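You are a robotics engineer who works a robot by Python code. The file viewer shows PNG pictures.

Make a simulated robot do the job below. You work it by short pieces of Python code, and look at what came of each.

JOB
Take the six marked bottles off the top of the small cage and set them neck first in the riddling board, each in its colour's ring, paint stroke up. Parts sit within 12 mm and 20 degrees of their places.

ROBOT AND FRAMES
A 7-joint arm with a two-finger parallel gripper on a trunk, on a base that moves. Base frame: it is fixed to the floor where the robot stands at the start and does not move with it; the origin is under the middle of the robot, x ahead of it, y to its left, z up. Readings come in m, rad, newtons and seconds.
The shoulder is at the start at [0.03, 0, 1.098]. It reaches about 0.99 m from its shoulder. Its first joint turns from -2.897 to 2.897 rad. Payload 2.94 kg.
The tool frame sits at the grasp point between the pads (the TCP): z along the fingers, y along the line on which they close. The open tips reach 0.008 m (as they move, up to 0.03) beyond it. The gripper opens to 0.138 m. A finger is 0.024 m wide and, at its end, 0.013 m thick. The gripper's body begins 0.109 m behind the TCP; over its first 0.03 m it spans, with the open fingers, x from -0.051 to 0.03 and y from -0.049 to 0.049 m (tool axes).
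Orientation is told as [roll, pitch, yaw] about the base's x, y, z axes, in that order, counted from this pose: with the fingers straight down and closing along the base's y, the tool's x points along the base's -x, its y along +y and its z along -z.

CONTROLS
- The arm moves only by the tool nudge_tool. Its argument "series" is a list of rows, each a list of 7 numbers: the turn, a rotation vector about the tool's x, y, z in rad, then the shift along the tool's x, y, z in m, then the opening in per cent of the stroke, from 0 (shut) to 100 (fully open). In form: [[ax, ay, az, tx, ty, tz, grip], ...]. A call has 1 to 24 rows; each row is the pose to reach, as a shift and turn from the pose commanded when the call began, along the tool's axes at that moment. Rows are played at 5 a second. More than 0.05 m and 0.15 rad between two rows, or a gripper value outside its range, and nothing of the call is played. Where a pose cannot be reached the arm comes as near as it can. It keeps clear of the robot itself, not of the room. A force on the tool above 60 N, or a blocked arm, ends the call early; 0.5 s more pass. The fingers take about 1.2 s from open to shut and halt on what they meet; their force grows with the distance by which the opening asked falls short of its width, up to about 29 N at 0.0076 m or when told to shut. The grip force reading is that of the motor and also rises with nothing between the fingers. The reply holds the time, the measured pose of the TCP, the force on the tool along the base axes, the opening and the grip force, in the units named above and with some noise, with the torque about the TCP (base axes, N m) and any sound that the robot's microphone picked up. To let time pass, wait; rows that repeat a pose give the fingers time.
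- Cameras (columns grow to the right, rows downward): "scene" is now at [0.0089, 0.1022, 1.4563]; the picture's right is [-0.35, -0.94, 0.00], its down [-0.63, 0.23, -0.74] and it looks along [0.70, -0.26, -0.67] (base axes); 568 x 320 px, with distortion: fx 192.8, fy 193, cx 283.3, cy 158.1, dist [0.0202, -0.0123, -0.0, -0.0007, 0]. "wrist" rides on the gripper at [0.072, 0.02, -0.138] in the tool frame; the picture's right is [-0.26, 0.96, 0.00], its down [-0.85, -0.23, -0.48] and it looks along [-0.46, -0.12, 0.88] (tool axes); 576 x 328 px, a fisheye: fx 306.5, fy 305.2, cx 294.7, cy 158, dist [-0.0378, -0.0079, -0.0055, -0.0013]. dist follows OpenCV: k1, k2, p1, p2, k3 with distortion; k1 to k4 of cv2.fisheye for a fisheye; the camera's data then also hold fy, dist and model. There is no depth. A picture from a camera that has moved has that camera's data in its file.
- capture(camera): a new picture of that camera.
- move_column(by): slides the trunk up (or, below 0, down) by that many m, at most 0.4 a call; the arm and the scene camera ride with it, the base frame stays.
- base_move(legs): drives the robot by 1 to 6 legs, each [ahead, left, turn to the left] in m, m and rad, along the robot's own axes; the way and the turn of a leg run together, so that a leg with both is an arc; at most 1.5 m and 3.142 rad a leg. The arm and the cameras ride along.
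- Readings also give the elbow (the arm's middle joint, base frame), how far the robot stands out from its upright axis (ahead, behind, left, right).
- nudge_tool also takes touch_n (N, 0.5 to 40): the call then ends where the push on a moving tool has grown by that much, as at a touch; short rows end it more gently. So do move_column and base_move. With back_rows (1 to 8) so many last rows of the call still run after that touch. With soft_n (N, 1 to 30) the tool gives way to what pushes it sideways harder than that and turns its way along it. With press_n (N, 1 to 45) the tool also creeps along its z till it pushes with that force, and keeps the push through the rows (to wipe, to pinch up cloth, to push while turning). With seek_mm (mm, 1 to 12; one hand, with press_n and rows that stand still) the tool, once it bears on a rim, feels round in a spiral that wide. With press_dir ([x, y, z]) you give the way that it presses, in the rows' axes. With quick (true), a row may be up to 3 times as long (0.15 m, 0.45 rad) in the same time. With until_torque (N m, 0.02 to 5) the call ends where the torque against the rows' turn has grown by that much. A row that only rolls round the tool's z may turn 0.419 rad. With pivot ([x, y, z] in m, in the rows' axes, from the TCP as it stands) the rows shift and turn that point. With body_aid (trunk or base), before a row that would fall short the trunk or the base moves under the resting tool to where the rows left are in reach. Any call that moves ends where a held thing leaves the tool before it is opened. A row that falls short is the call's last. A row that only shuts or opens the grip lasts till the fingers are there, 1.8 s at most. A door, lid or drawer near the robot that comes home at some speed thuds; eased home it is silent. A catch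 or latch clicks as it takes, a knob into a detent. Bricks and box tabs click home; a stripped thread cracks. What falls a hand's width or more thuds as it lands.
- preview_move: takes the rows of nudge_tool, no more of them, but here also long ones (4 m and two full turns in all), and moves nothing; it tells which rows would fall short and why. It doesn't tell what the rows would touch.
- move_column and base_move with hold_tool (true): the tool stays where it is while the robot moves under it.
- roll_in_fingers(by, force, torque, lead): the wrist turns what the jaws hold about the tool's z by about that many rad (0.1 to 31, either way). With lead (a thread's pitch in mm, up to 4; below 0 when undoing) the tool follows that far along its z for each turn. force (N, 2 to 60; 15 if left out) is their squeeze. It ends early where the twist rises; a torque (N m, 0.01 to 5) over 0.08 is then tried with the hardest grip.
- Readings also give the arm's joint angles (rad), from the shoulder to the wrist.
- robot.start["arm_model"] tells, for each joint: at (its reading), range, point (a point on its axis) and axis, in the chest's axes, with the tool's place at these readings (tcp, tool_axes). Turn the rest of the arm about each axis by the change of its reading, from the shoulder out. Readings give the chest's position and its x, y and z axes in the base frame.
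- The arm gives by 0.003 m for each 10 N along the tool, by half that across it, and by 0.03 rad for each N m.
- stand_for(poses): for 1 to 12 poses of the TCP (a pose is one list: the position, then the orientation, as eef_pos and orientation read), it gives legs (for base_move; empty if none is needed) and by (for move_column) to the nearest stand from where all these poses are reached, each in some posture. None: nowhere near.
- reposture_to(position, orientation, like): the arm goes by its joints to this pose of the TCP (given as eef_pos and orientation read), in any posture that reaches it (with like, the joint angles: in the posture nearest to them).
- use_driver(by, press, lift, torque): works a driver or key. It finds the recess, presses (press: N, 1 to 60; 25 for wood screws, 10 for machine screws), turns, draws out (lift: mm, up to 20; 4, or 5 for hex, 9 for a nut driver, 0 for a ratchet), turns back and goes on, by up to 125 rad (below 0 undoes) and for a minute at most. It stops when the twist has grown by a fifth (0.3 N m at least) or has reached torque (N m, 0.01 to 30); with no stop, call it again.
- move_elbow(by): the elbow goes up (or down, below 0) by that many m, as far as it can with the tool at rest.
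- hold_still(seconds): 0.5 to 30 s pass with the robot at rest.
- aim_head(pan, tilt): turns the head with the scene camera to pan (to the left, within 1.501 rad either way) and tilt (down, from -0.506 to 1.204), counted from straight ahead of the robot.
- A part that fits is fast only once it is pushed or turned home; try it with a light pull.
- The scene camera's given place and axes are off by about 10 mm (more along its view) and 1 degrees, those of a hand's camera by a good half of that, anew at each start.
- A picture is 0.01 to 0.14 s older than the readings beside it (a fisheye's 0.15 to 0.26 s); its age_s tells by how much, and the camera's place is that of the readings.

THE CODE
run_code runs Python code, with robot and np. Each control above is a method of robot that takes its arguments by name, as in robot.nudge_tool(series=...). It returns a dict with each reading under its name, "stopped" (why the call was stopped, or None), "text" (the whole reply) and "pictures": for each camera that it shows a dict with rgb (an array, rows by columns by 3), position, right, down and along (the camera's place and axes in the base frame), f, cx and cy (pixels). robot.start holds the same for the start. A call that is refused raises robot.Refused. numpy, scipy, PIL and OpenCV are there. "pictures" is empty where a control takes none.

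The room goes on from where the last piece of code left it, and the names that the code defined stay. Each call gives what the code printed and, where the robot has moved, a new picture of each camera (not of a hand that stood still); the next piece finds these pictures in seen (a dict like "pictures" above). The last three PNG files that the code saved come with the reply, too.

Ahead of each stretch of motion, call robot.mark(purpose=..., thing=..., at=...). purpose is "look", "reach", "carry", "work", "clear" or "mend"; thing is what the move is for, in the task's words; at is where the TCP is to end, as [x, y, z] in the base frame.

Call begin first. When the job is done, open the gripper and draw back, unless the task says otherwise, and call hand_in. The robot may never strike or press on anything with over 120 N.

Request:
begin()

```text
The code runs in /workdir/runs/start0.
time_s: 0.0
eef_pos: [0.3841, 0.1969, 1.1412]
orientation: [0.0, 0.0, 0.0]
ft_force: [0.2, 0.1, -0.3]
torque: [0.01, 0.03, -0.02]
grip_width: 0.138
grip_force: 0.0
joint angles: [-0.056, 0.07, 0.478, 1.723, -0.033, 1.356, 0.539]
elbow: [0.0851, 0.0205, 1.4565]
trunk travel left (down, up): [-0.318, 0.135]
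robot x, y, heading: [-0.0012, -0.0027, -0.0]
stands out: [0.436, 0.283, 0.29, 0.283]
chest position: [-0.0014, 0.0002, 1.0986]
chest axes: [[1.0, 0.0, 0.0], [0.0, 1.0, 0.0], [0.0, 0.0, 1.0]]
head pan, tilt: [-0.354, 0.735]
at 0 s; pictures: scene, wrist
```

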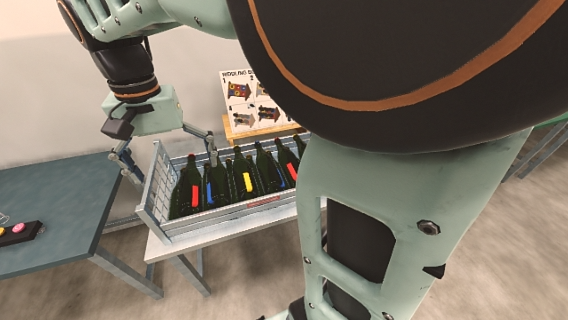

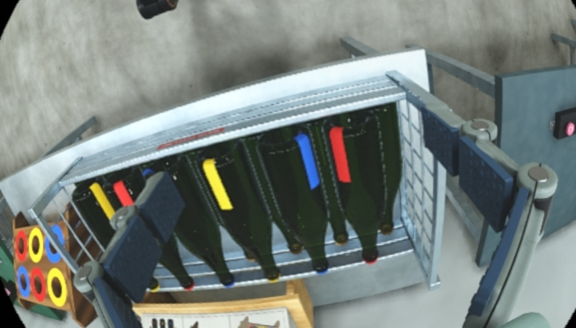

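```python
from PIL import Image
import cv2, json
s=robot.start
print({k:v for k,v in s.items() if k not in('pictures','text')})
for c,p in s['pictures'].items():
    print(c,{k:v for k,v in p.items() if k!='rgb'})
    Image.fromarray(p['rgb']).resize((p['rgb'].shape[1]*3,p['rgb'].shape[0]*3),Image.LANCZOS).save(c+'0.png')
```

```text
{'stopped': None, 'time_s': 0.0, 'eef_pos': [0.3841, 0.1969, 1.1412], 'orientation': [0.0, 0.0, 0.0], 'ft_force': [0.2, 0.1, -0.3], 'torque': [0.01, 0.03, -0.02], 'grip_width': 0.138, 'grip_force': 0.0, 'joint angles': [-0.056, 0.07, 0.478, 1.723, -0.033, 1.356, 0.539], 'elbow': [0.0851, 0.0205, 1.4565], 'trunk travel left (down, up)': [-0.318, 0.135], 'robot x, y, heading': [-0.0012, -0.0027, -0.0], 'stands out': [0.436, 0.283, 0.29, 0.283], 'chest position': [-0.0014, 0.0002, 1.0986], 'chest axes': [[1.0, 0.0, 0.0], [0.0, 1.0, 0.0], [0.0, 0.0, 1.0]], 'head pan, tilt': [-0.354, 0.735], 'arm_model': {'at': [-0.05515, 0.07051, 0.47874, 1.72264, -0.03316, 1.35647, 0.54], 'range': [[-2.86234, 2.86234], [-1.46608, 2.05949], [-2.56563, 2.56563], [0.03491, 2.56563], [-2.86234, 2.86234], [-2.00713, 2.00713], [-3.00197, 3.00197]], 'point': [[0.03, 0.0, -0.14], [0.03, 0.0, 0.0], [0.0376, 0.0004, 0.1077], [0.0847, 0.0188, 0.357], [0.1854, 0.0778, 0.3665], [0.3848, 0.1974, 0.3159], [0.3848, 0.1974, 0.2459]], 'axis': [[0.0, 0.0, -1.0], [-0.0551, 0.9985, 0.0], [0.0703, 0.0039, 0.9975], [-0.5078, 0.8609, 0.0324], [0.8381, 0.5024, -0.2127], [-0.5141, 0.8577, -0.0001], [0.0001, 0.0, -1.0]], 'slides': [False, False, False, False, False, False, False], 'tcp': [0.3849, 0.1974, 0.0439], 'tool_axes': [[-1.0, 0.0001, -0.0001], [0.0001, 1.0, 0.0], [0.0001, 0.0, -1.0]]}}
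scene {'position': array([0.0089, 0.1022, 1.4563]), 'right': array([-0.3466, -0.938 ,  0.    ]), 'down': array([-0.6283,  0.2322, -0.7425]), 'along': array([ 0.6965, -0.2573, -0.6699]), 'f': 192.8, 'cx': 283.3, 'cy': 158.1, 'fy': 193.0, 'dist': array([ 0.0202, -0.0123, -0.    , -0.0007,  0.    ]), 'model': 'radial', 'age_s': 0.027}
wrist {'position': array([0.3129, 0.2183, 1.2807]), 'right': array([ 2.625e-01,  9.649e-01, -7.000e-04]), 'down': array([ 0.8491, -0.2306,  0.4752]), 'along': array([ 0.4584, -0.1253, -0.8798]), 'f': 306.5, 'cx': 294.7, 'cy': 158.0, 'fy': 305.2, 'dist': array([-0.0378, -0.0079, -0.0055, -0.0013]), 'model': 'fisheye', 'age_s': 0.169}
at 0 s; pictures: scene0.png, wrist0.png
```

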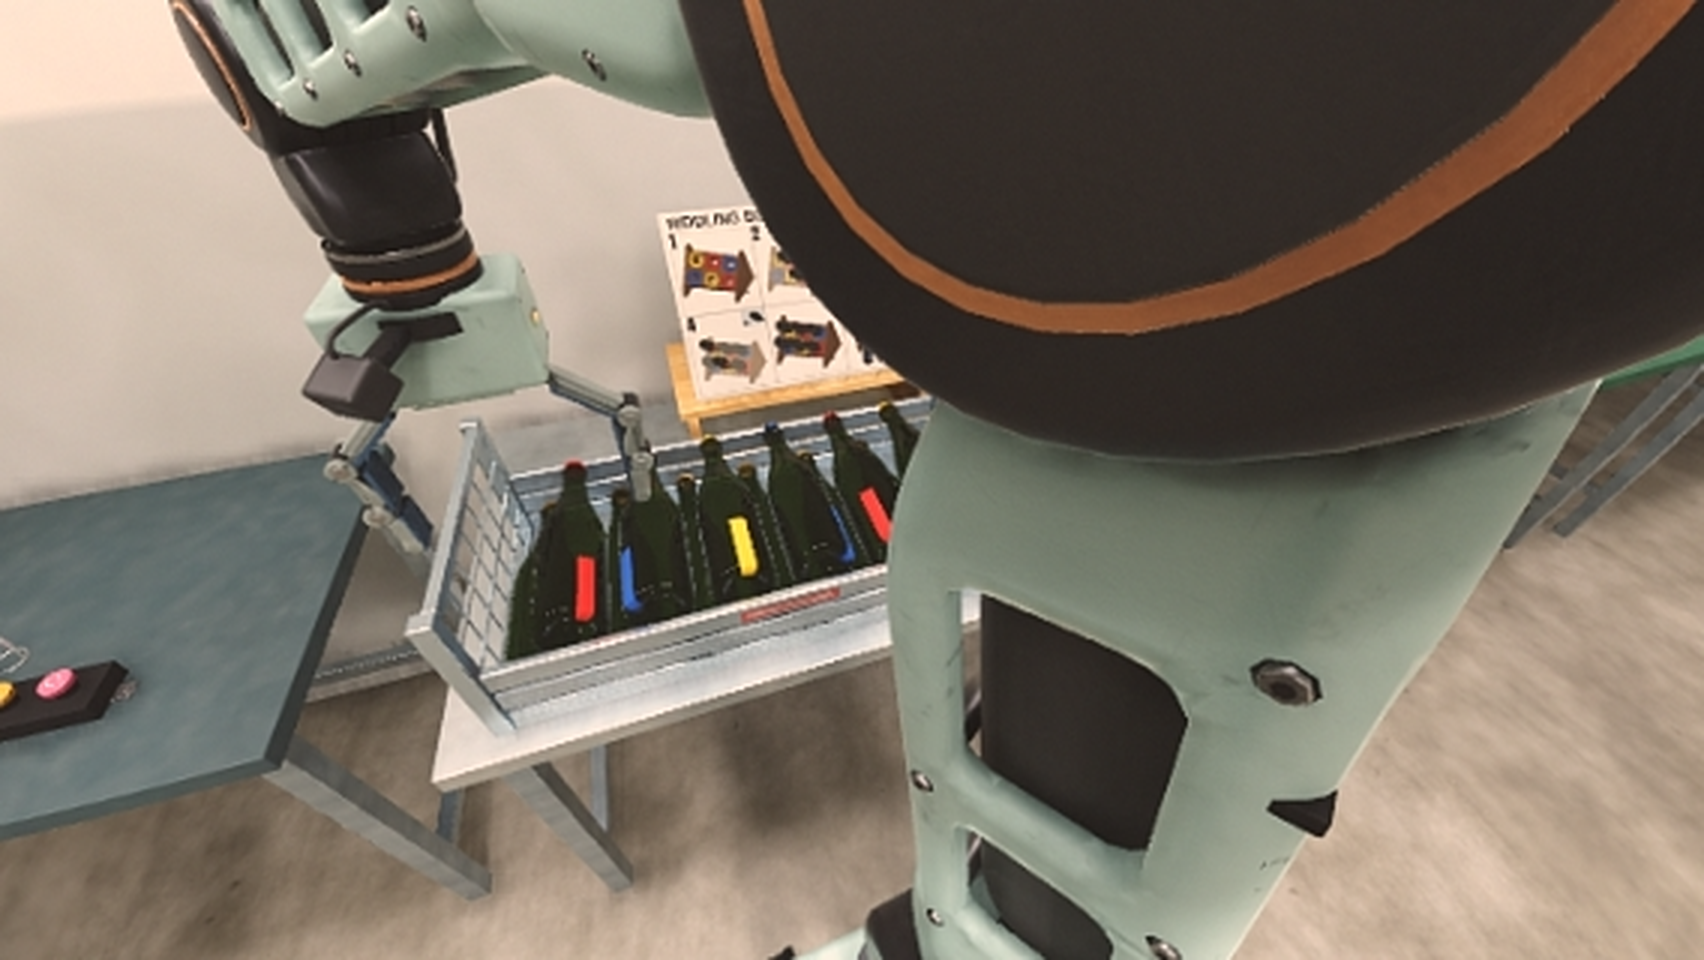

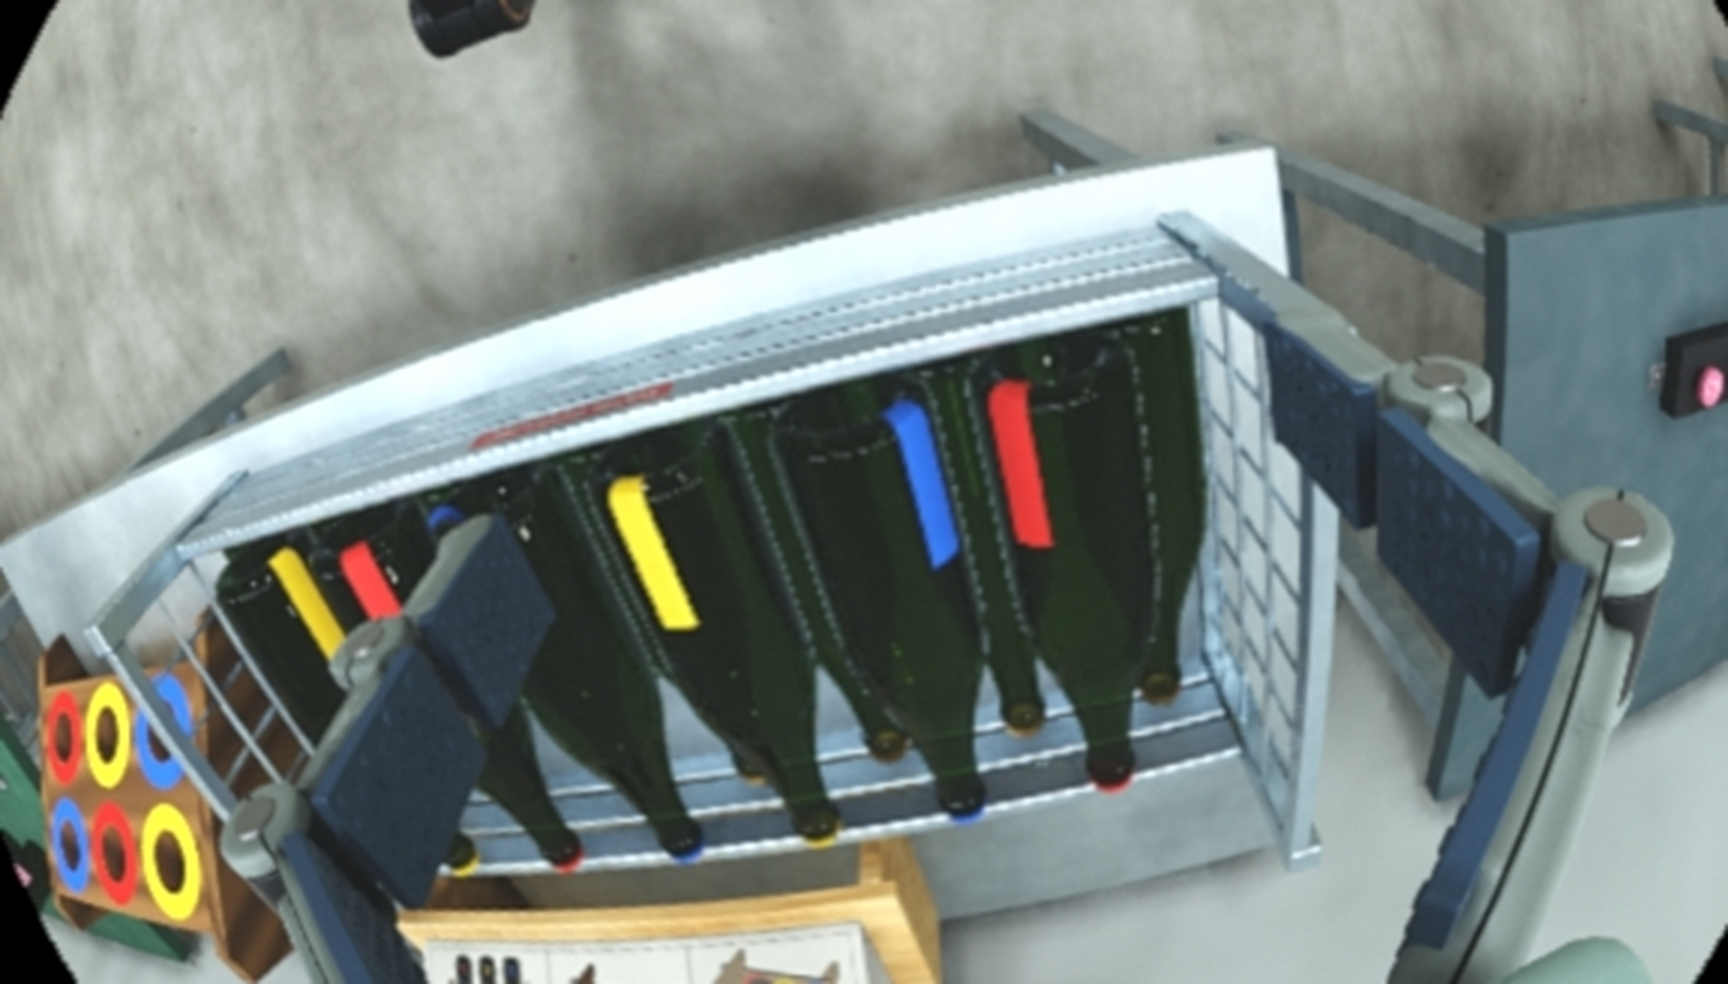

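```python
from scipy.spatial.transform import Rotation as Rot
from scipy.optimize import least_squares
np.set_printoptions(precision=4,suppress=True,linewidth=160)
def KD(p):
    return np.array([[p['f'],0,p['cx']],[0,p['fy'],p['cy']],[0,0,1.]]),np.array(p['dist'],float)
def Rc(p): return np.array([p['right'],p['down'],p['along']]).T
def ray(p,uv):
    K,D=KD(p); uv=np.array(uv,float).reshape(-1,1,2)
    n=(cv2.fisheye.undistortPoints(uv,K,D) if p['model']=='fisheye' else cv2.undistortPoints(uv,K,D)).reshape(-1,2)
    d=np.c_[n,np.ones(len(n))]@Rc(p).T
    d/=np.linalg.norm(d,axis=1)[:,None]
    return d[0] if len(d)==1 else d
def proj(p,X):
    X=np.array(X,float).reshape(-1,3); c=(X-p['position'])@Rc(p)
    K,D=KD(p)
    if p['model']=='fisheye':
        r=np.hypot(c[:,0],c[:,1])+1e-12; th=np.arctan2(r,c[:,2]); td=th*(1+D[0]*th**2+D[1]*th**4+D[2]*th**6+D[3]*th**8)
        return np.c_[K[0,0]*td*c[:,0]/r+K[0,2],K[1,1]*td*c[:,1]/r+K[1,2]]
    return cv2.projectPoints(c,np.zeros(3),np.zeros(3),K,D)[0].reshape(-1,2)
def tri(*obs):
    A=np.zeros((3,3));b=np.zeros(3)
    for p,uv in obs:
        d=ray(p,uv);M=np.eye(3)-np.outer(d,d);A+=M;b+=M@p['position']
    X=np.linalg.solve(A,b)
    return X,[round(float(np.linalg.norm(proj(p,X)[0]-uv)),1) for p,uv in obs]
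def onz(p,uv,z):
    d=ray(p,uv);return p['position']+d*(z-p['position'][2])/d[2]
def crop(p,box,k,name,gamma=1):
    im=p['rgb'] if isinstance(p,dict) else p
    x0,y0,x1,y1=box
    a=im[y0:y1,x0:x1]
    if gamma!=1: a=(255*(a/255.)**gamma).astype(np.uint8)
    Image.fromarray(a).resize(((x1-x0)*k,(y1-y0)*k),Image.BICUBIC).save(name)
S0=s['pictures']['scene'];W0=s['pictures']['wrist']
f3=lambda u,v:((u+.5)/3-.5,(v+.5)/3-.5)
for n,a,b in [('red cap',(574,466),(1111,783)),('yel cap',(710,439),(820,838)),('blue cap',(772,427),(686,853)),('red2 cap',(831,416),(567,862)),('yel2 cap',(886,405),(465,866)),
 ('red stroke far',(585,557),(1036,546)),('red stroke near',(585,616),(1008,392)),('yel stroke far',(737,518),(682,627)),('yel near',(747,570),(626,488)),('red2 near',(884,538),(355,552)),
 ('table corner',(432,782),(1273,149)),('cage post far top',(469,426),(1303,857)),('post base',(508,728),(1172,218)),('sheet corner',(698,402),(860,925))]:
    print(n,*tri((S0,f3(*a)),(W0,f3(*b))))
for uv in [(63,737),(107,735),(163,730),(70,845),(115,853),(171,860)]:
    print(ray(W0,f3(*uv)),onz(W0,f3(*uv),0.9))
crop(S0,(210,60,310,150),10,'a.png')
```

```text
red cap [0.6848 0.2421 0.955 ] [2.0, 4.8]
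yel cap [0.7342 0.0622 0.9132] [1.5, 3.5]
blue cap [ 0.7439 -0.0357  0.9034] [1.4, 3.3]
red2 cap [ 0.7506 -0.1364  0.8957] [1.5, 3.3]
yel2 cap [ 0.753  -0.2357  0.8924] [1.6, 3.3]
red stroke far [0.5394 0.2336 0.9314] [3.4, 8.3]
red stroke near [0.4736 0.2396 0.906 ] [4.3, 9.8]
yel stroke far [0.5418 0.057  0.9304] [2.4, 6.3]
yel near [0.4646 0.0603 0.9223] [3.5, 8.8]
red2 near [ 0.4605 -0.1114  0.9181] [3.4, 7.9]
table corner [0.4347 0.4564 0.7256] [5.6, 7.3]
cage post far top [0.5072 0.2728 1.1516] [1.7, 5.6]
post base [0.4587 0.369  0.7524] [4.6, 7.2]
sheet corner [0.8076 0.0658 0.9342] [1.5, 3.3]
[ 0.2593 -0.8955 -0.3619] [ 0.5857 -0.7238  0.9   ]
[ 0.2901 -0.8685 -0.4019] [ 0.5876 -0.6043  0.9   ]
[ 0.3255 -0.8314 -0.4503] [ 0.5881 -0.4846  0.9   ]
[ 0.3318 -0.9008 -0.2799] [ 0.7642 -1.0068  0.9   ]
[ 0.3707 -0.8745 -0.3126] [ 0.7643 -0.8466  0.9   ]
[ 0.4153 -0.8392 -0.3511] [ 0.7632 -0.6918  0.9   ]
at 0 s; pictures: a.png
```

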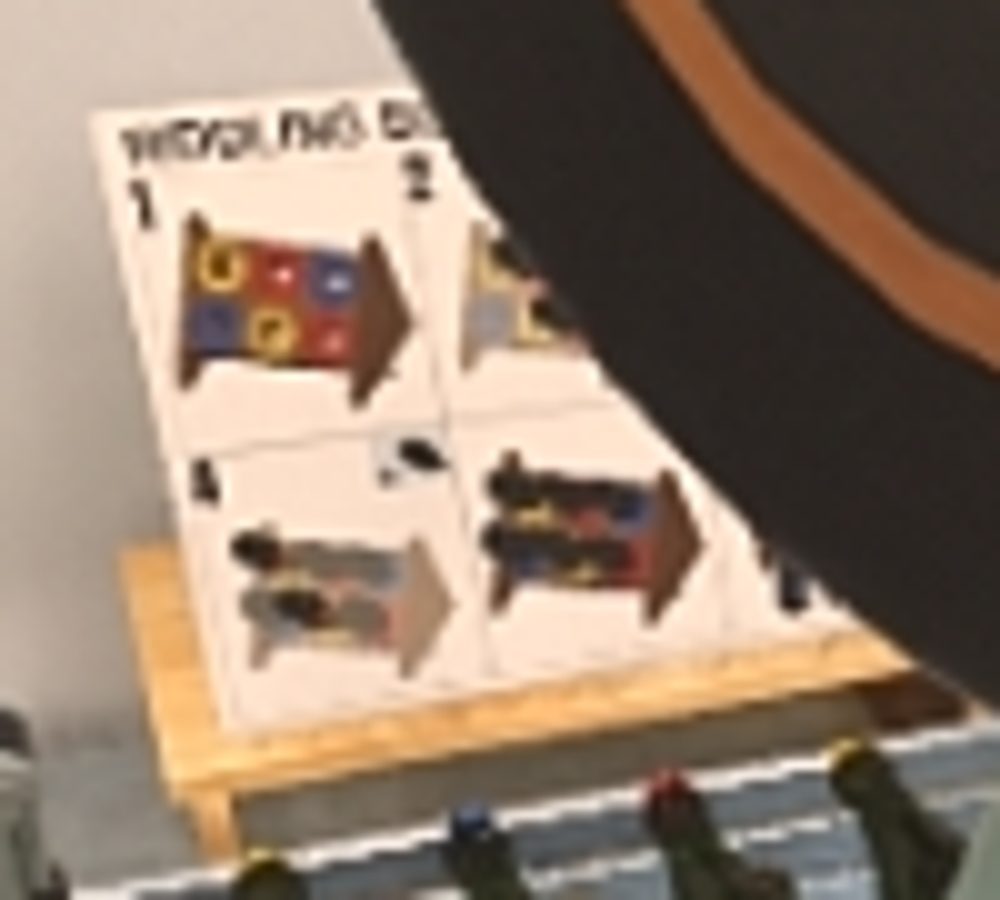

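```python
robot.mark(purpose="reach",thing="marked bottles on the small cage",at=[0.384,-0.07,1.141])
r=robot.base_move(legs=[[0,-0.27,0]])
print(r['text'])
def big(p,name,k=3,gamma=1):
    h,w=p['rgb'].shape[:2]; crop(p,(0,0,w,h),k,name,gamma)
def cap(c,n=4):
    ps=[robot.capture(camera=c)['pictures'][c] for i in range(n)]
    p=dict(ps[-1]); p['rgb']=np.clip(np.mean([q['rgb'].astype(float) for q in ps],0)+.5,0,255).astype(np.uint8)
    for k in('position','right','down','along'): p[k]=np.mean([q[k] for q in ps],0)
    p['spread']=np.std([q['position'] for q in ps],0)
    return p
S1=cap('scene');W1=cap('wrist')
for p in(S1,W1):print({k:v for k,v in p.items() if k!='rgb'})
big(S1,'a.png');big(W1,'b.png')
```

```text
time_s: 3.1
eef_pos: [0.385, -0.0762, 1.1419]
orientation: [0.0, 0.0, 0.002]
ft_force: [-0.1, -0.4, 0.6]
torque: [-0.02, 0.0, -0.01]
grip_width: 0.138
grip_force: 0.1
joint angles: [-0.054, 0.07, 0.478, 1.723, -0.033, 1.356, 0.539]
elbow: [0.0836, -0.2537, 1.4546]
trunk travel left (down, up): [-0.318, 0.135]
robot x, y, heading: [0.0009, -0.277, -0.003]
stands out: [0.436, 0.283, 0.29, 0.283]
chest position: [0.001, -0.2745, 1.0995]
chest axes: [[1.0, 0.0016, 0.0], [-0.0016, 1.0, -0.0001], [0.0, 0.0001, 1.0]]
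head pan, tilt: [-0.354, 0.735]
{'position': array([ 0.0089, -0.173 ,  1.4562]), 'right': array([-0.3451, -0.9386,  0.0001]), 'down': array([-0.6287,  0.231 , -0.7425]), 'along': array([ 0.6969, -0.2563, -0.6698]), 'f': 192.8, 'cx': 283.3, 'cy': 158.1, 'fy': 193.0, 'dist': array([ 0.0202, -0.0123, -0.    , -0.0007,  0.    ]), 'model': 'radial', 'age_s': 0.044, 'spread': array([0., 0., 0.])}
{'position': array([ 0.3132, -0.0559,  1.2809]), 'right': array([ 0.2604,  0.9655, -0.0006]), 'down': array([ 0.8489, -0.2287,  0.4766]), 'along': array([ 0.46  , -0.1246, -0.8791]), 'f': 306.5, 'cx': 294.7, 'cy': 158.0, 'fy': 305.2, 'dist': array([-0.0378, -0.0079, -0.0055, -0.0013]), 'model': 'fisheye', 'age_s': 0.152, 'spread': array([0., 0., 0.])}
at 3 s; pictures: scene, wrist, a.png, b.png
```

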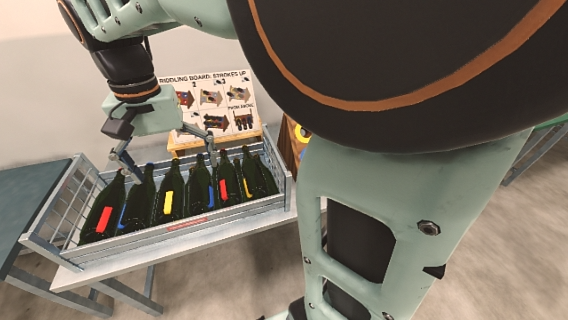

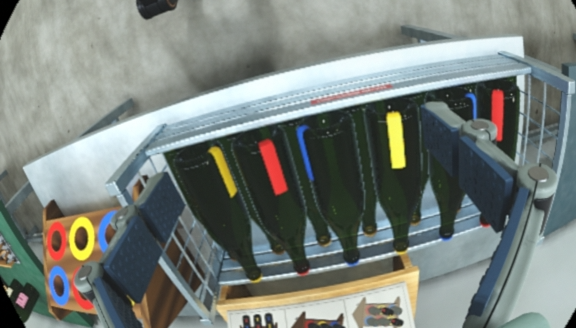

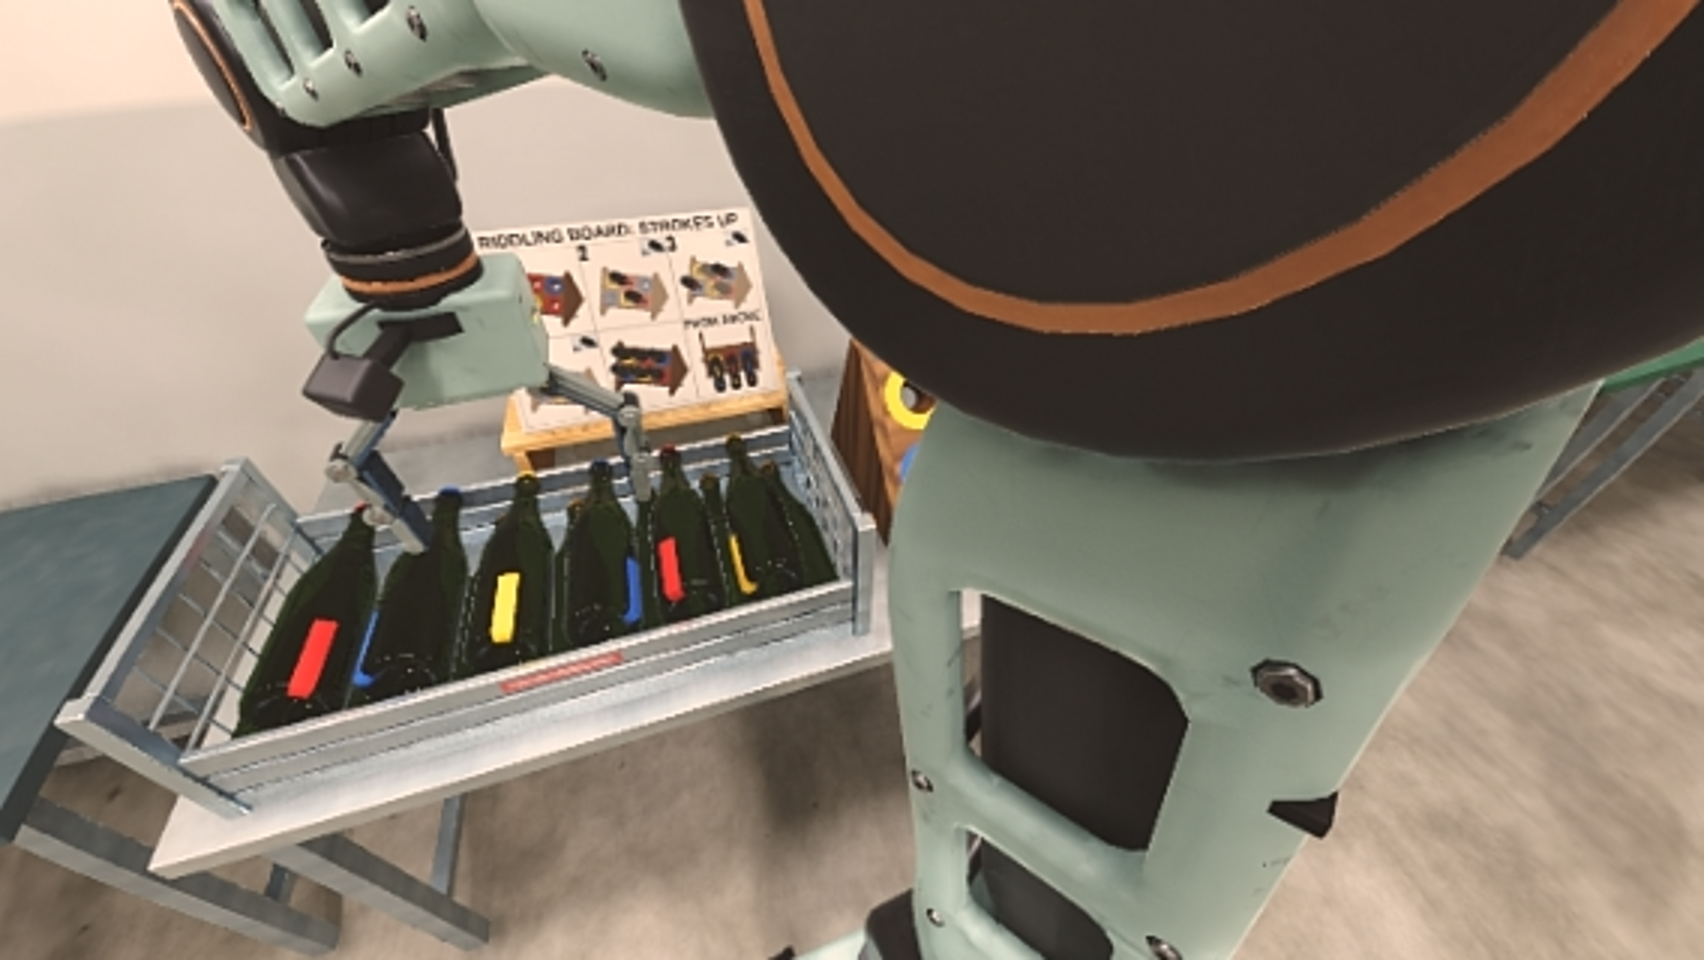

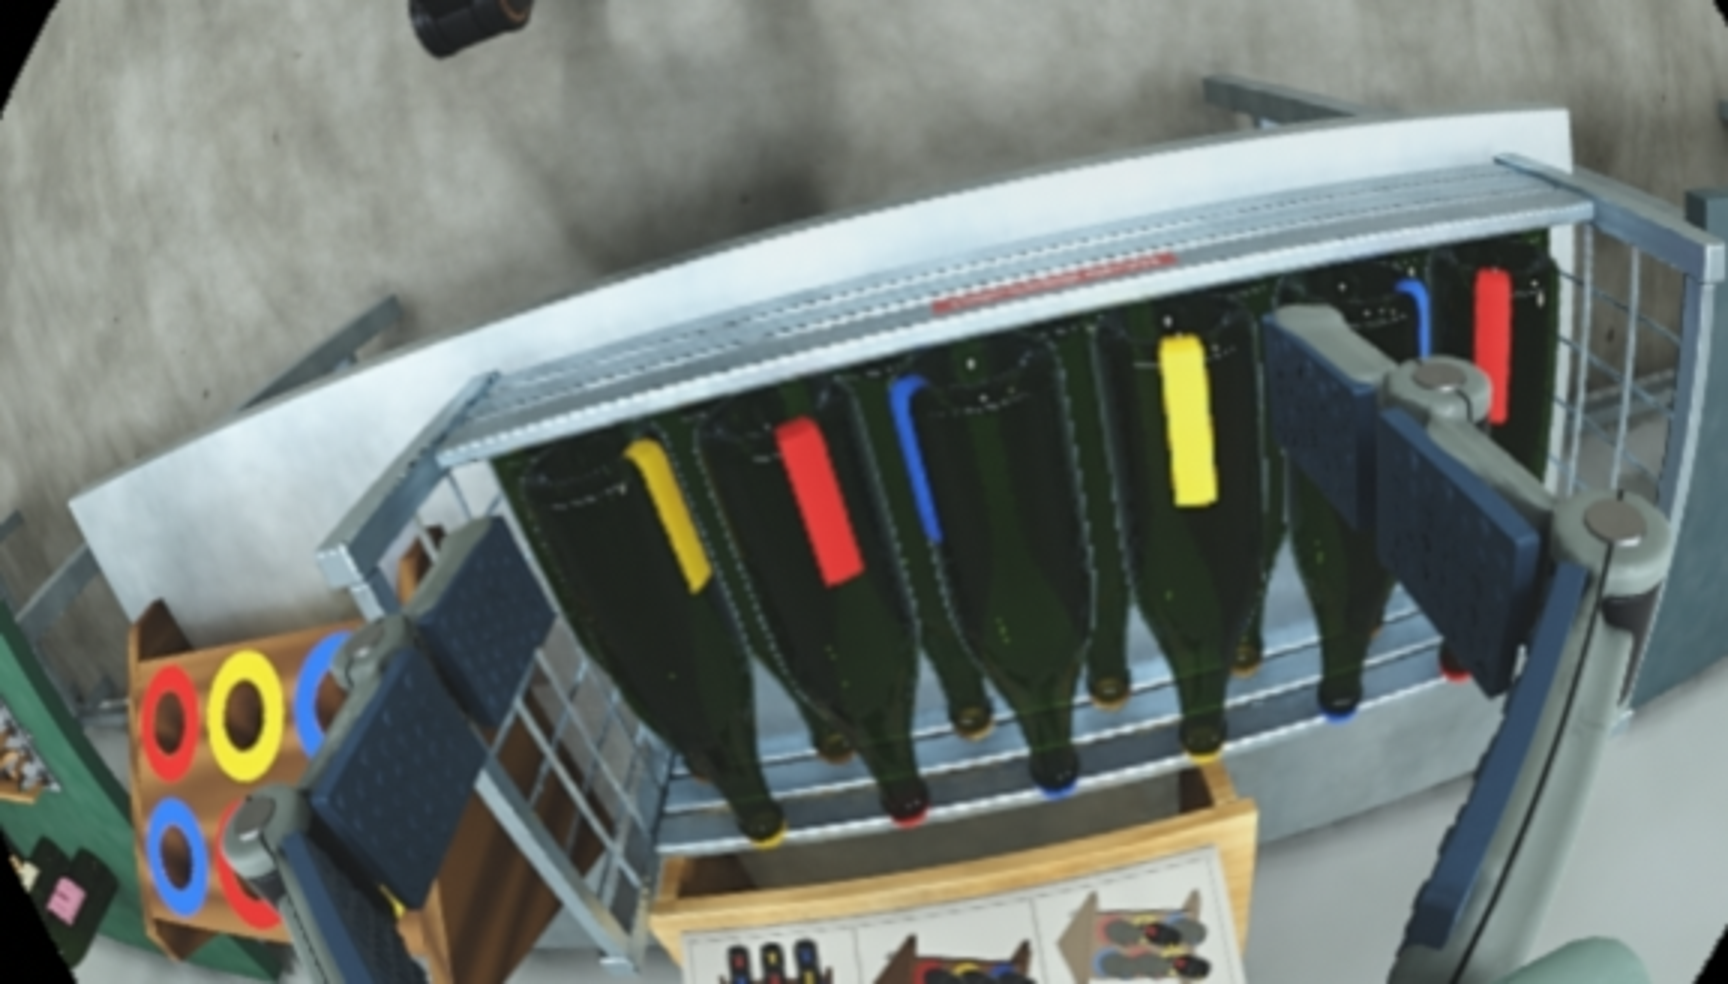

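```python
crop(S1,(155,64,270,145),12,'a.png')
crop(W1,(220,275,420,328),8,'b.png')
for n,a,b in [('lo red',(63,737),(170,723)),('lo yel',(107,735),(245,715)),('up blue',(70,845),(177,857)),('yel cap',(820,838),(1204,754)),('blue cap',(686,853),(1056,790)),('red2',(567,862),(908,819)),('yel2',(465,866),(768,840)),
 ('red far',(1036,546),(1494,421)),('yel far',(682,627),(1197,503)),('table corner',(1273,149),(1566,109)),('table corner2',(0,545),(70,503)),('post',(97,635),(333,555)),('board foot',(63,634),(160,600)),('board top',(78,935),(171,964))]:
    print(n,*tri((W0,f3(*a)),(W1,f3(*b))))
for n,a,b in [('yel cap',(710,439),(527,478)),('blue cap',(772,427),(600,463)),('red2 cap',(831,416),(669,449)),('yel2 cap',(886,405),(734,437)),('red far',(585,557),(326,621)),('yel far',(737,518),(508,574)),('table corner',(432,782),(150,866))]:
    print(n,*tri((S0,f3(*a)),(S1,f3(*b))))
```

```text
lo red [ 0.6025 -0.7834  0.8756] [0.1, 0.2]
lo yel [ 0.6076 -0.6664  0.8707] [0.3, 0.4]
up blue [ 0.6849 -0.7931  0.9658] [0.2, 0.3]
yel cap [0.7972 0.0385 0.8667] [0.5, 0.5]
blue cap [ 0.7975 -0.0663  0.8657] [0.2, 0.2]
red2 [ 0.7951 -0.1698  0.8674] [0.0, 0.0]
yel2 [ 0.7913 -0.271   0.8702] [0.1, 0.1]
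red far [0.5715 0.226  0.8952] [0.8, 0.8]
yel far [0.5689 0.0366 0.9022] [0.9, 1.0]
table corner [0.4383 0.4438 0.7172] [0.7, 0.6]
table corner2 [ 0.416  -1.0316  0.6915] [0.5, 0.6]
post [ 0.4565 -0.3755  0.9602] [1.2, 1.7]
board foot [ 0.5429 -0.8688  0.7455] [0.1, 0.1]
board top [ 0.8021 -0.924   1.022 ] [0.4, 0.5]
yel cap [0.7845 0.0608 0.8667] [0.0, 0.0]
blue cap [ 0.7846 -0.0427  0.8648] [0.1, 0.1]
red2 cap [ 0.7844 -0.1472  0.8623] [0.3, 0.3]
yel2 cap [ 0.7874 -0.2522  0.857 ] [0.2, 0.2]
red far [0.5677 0.251  0.8932] [0.2, 0.2]
yel far [0.5586 0.0596 0.9035] [0.3, 0.3]
table corner [0.4329 0.4706 0.7307] [0.7, 0.8]
at 3 s; pictures: a.png, b.png
```

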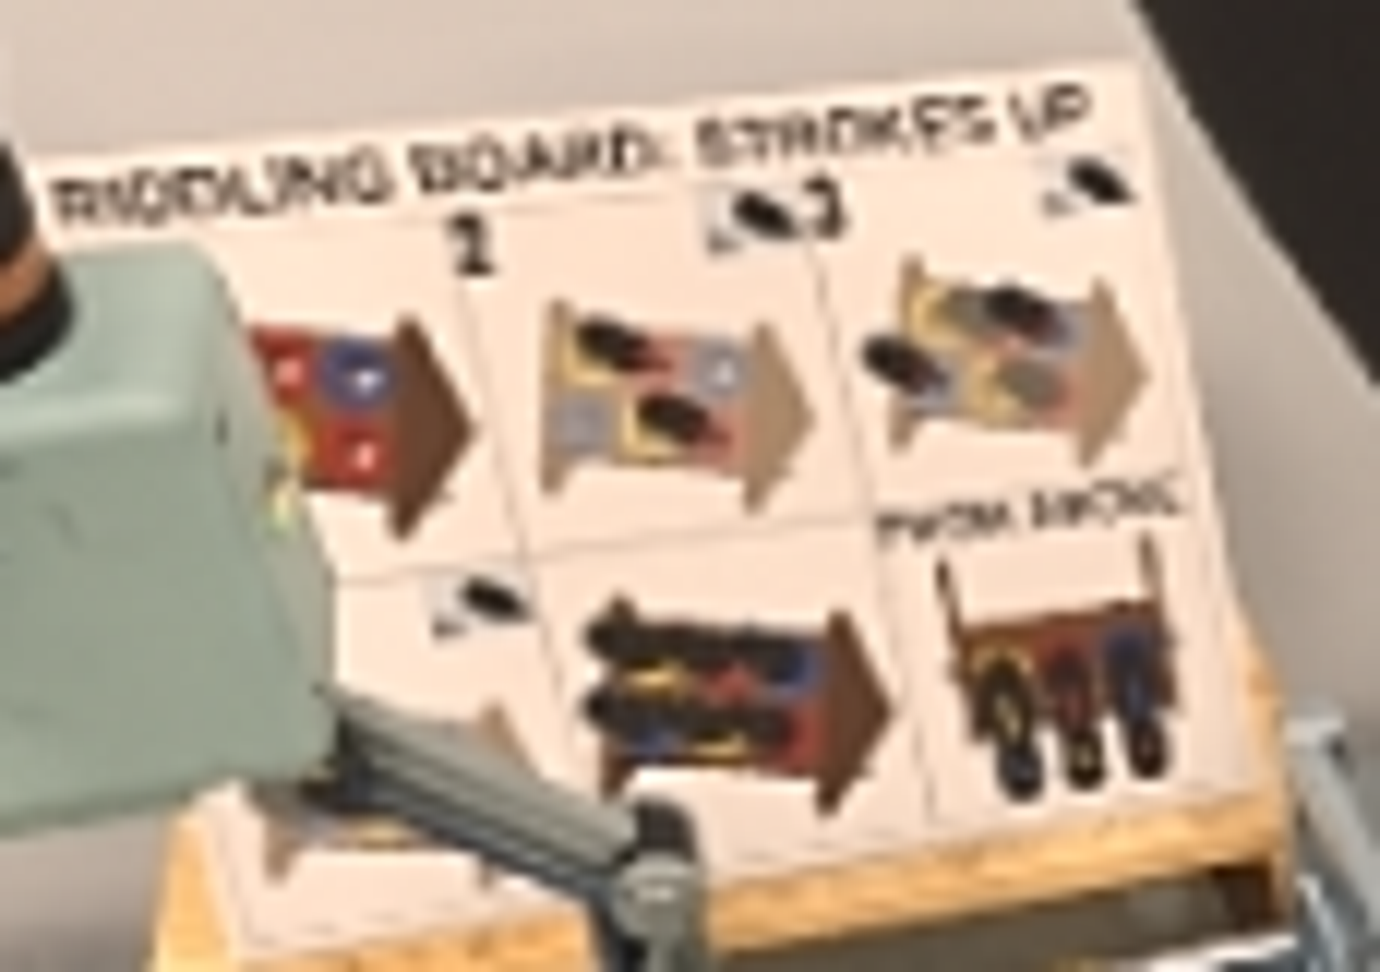

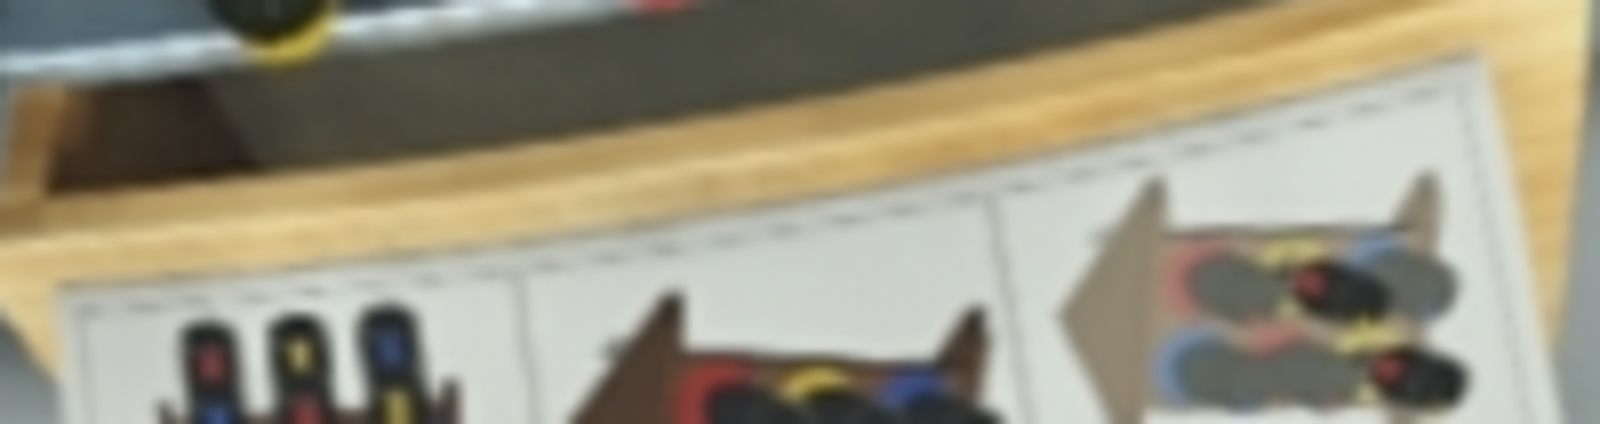

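```python
R0=np.diag([-1.,1,-1])
def Rof(o): return Rot.from_euler('xyz',o).as_matrix()@R0
def Oof(R): return Rot.from_matrix(R@R0.T).as_euler('xyz')
def pose(r): return np.array(r['eef_pos']),Rof(r['orientation'])
rs=[robot.capture(camera='wrist') for i in range(6)]
print(rs[0]['text'])
print([q.get('eef_pos') for q in rs])
P1,R1=pose(r)
print((W1['position']-P1)@R1, R1.T@Rc(W1))
P0,R_0=pose(s)
print((W0['position']-P0)@R_0, R_0.T@Rc(W0))
for y in(-.069,.069):
    for z in(.008,.008-.0655):
        for x in (.012,-.012):
            print(x,y,z,(proj(W1,P1+R1@[x,y,z])[0]+.5)*3-.5)
crop(W1,(100,160,200,260),10,'a.png',.7)
crop(W1,(405,90,505,190),10,'b.png',.7)
```

```text
taken
[None, None, None, None, None, None]
[ 0.0718  0.0204 -0.139 ] [[-0.2623 -0.8484 -0.4597]
 [ 0.965  -0.2304 -0.1255]
 [ 0.0006 -0.4766  0.8791]]
[ 0.0712  0.0214 -0.1395] [[-0.2625 -0.8491 -0.4584]
 [ 0.9649 -0.2306 -0.1253]
 [ 0.0007 -0.4752  0.8798]]
0.012 -0.069 0.008 [521.6802 481.4098]
-0.012 -0.069 0.008 [571.1513 580.1565]
0.012 -0.069 -0.0575 [380.6605 706.0406]
-0.012 -0.069 -0.0575 [464.566  819.1051]
0.012 0.069 0.008 [1240.5318  302.362 ]
-0.012 0.069 0.008 [1252.8456  420.8947]
0.012 0.069 -0.0575 [1421.7225  480.738 ]
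-0.012 0.069 -0.0575 [1409.3854  634.4335]
at 3 s; pictures: a.png, b.png
```

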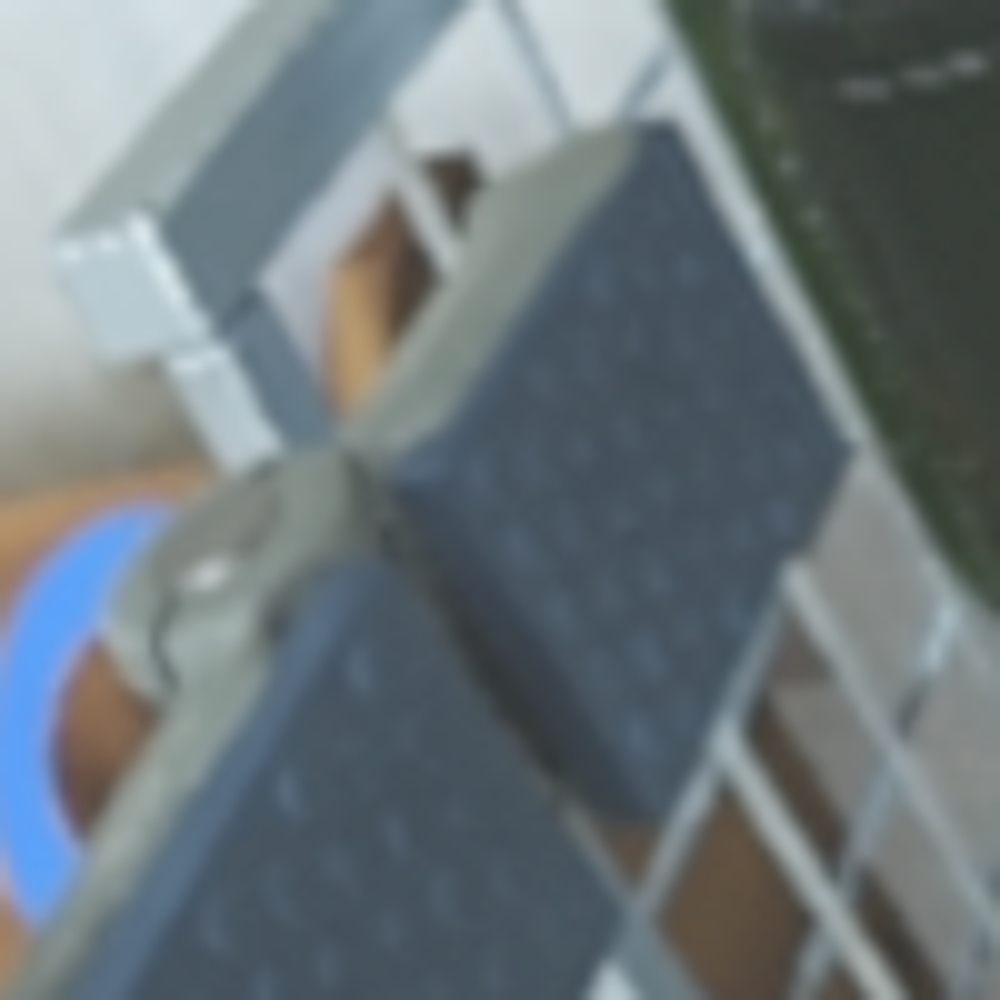

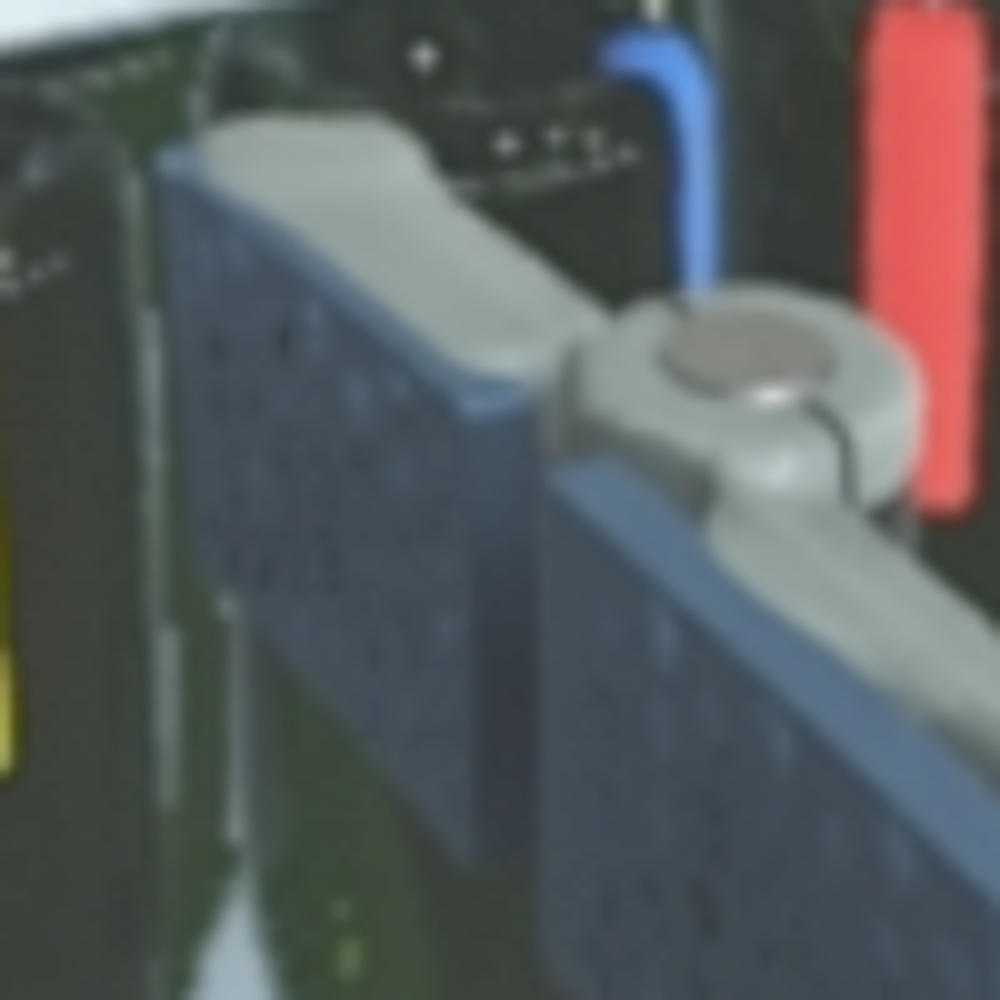

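```python
Cn=np.array([0.072,0.02,-0.138]); RCn=Rot.from_matrix([R1.T@Rc(W1),R_0.T@Rc(W0)]).mean().as_matrix()
def toolpose(p):
    R=Rot.from_matrix(Rc(p)).as_matrix()@RCn.T; return p['position']-R@Cn,R
def camat(P,R,cal,rgb=None):
    q={k:W0[k] for k in('f','fy','cx','cy','dist','model')}; q['rgb']=rgb
    M=R@Rot.from_rotvec(cal[3:6]).as_matrix()@RCn
    q['position']=P+R@(Cn+cal[:3]); q['right'],q['down'],q['along']=M.T
    return q
def fix(p,c=None):
    return camat(*toolpose(p),cal if c is None else c,p['rgb'])
pairs=[((167.0,171.8),(420.5,106.0),.069),((185.3,204.0),(425.0,148.0),.069),((143.5,208.5),(451,130.5),.069),((165.5,241.5),(451.5,176),.069),((121.0,212.5),(479.5,125),None),((84.0,272.5),(538,173.3),None)]
wm=[((63,737),(170,723)),((107,735),(245,715)),((70,845),(177,857)),((820,838),(1204,754)),((686,853),(1056,790)),((567,862),(908,819)),((465,866),(768,840)),((1036,546),(1494,421)),((682,627),(1197,503)),((1273,149),(1566,109))]
def res(x):
    c=x[:6];q=camat(np.zeros(3),np.eye(3),c);o=[c[:3]/.006,c[3:]/.01]
    for i,(a,b,y) in enumerate(pairs):
        X=x[6+3*i:9+3*i]
        o+= [(proj(q,X*[1,-1,1])[0]-a)/.7,(proj(q,X)[0]-b)/.7]
        if y:o.append([(X[1]-y)/.001])
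    o.append([(x[6]+x[9])/.0007,(x[12]+x[15])/.0007,(x[8]-.008)/.003,(x[8]-x[11])/.0003,(x[14]-x[17])/.0003])
    return np.concatenate(o)
x0=np.r_[np.zeros(6),.012,.069,.008,-.012,.069,.008,.012,.069,-.02,-.012,.069,-.02,.012,.08,-.025,.012,.08,-.06]
so=least_squares(res,x0);cal=so.x[:6].copy();print(cal,so.cost);print(so.x[6:].reshape(-1,3));print(np.sqrt(np.diag(np.linalg.inv(so.jac.T@so.jac)))[:6])
for a,b in wm: print(*tri((fix(W0),f3(*a)),(fix(W1),f3(*b))))
crop(W1,(160,90,440,290),6,'a.png',.5)
crop(W0,(160,90,440,290),6,'b.png',.5)
```

```text
[-0.0021 -0.0006  0.0084 -0.0105  0.0061  0.0096] 10.152480056948013
[[ 0.0115  0.0687  0.0059]
 [-0.012   0.0686  0.0059]
 [ 0.0113  0.0697 -0.0265]
 [-0.0108  0.0695 -0.0264]
 [ 0.0126  0.0825 -0.0293]
 [ 0.0127  0.083  -0.0696]]
[0.0012 0.0011 0.0029 0.0052 0.0091 0.0037]
[ 0.5953 -0.7868  0.8543] [0.4, 0.5]
[ 0.6013 -0.6687  0.8508] [0.3, 0.4]
[ 0.6764 -0.7932  0.9462] [0.3, 0.4]
[0.7964 0.0376 0.855 ] [0.4, 0.4]
[ 0.7956 -0.0672  0.8529] [0.6, 0.7]
[ 0.7921 -0.1706  0.8536] [0.8, 0.9]
[ 0.7873 -0.2717  0.8554] [0.8, 1.0]
[0.5725 0.2269 0.8871] [0.4, 0.4]
[0.5684 0.0376 0.8917] [0.3, 0.3]
[0.4399 0.4463 0.7146] [0.1, 0.1]
at 3 s; pictures: a.png, b.png
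```

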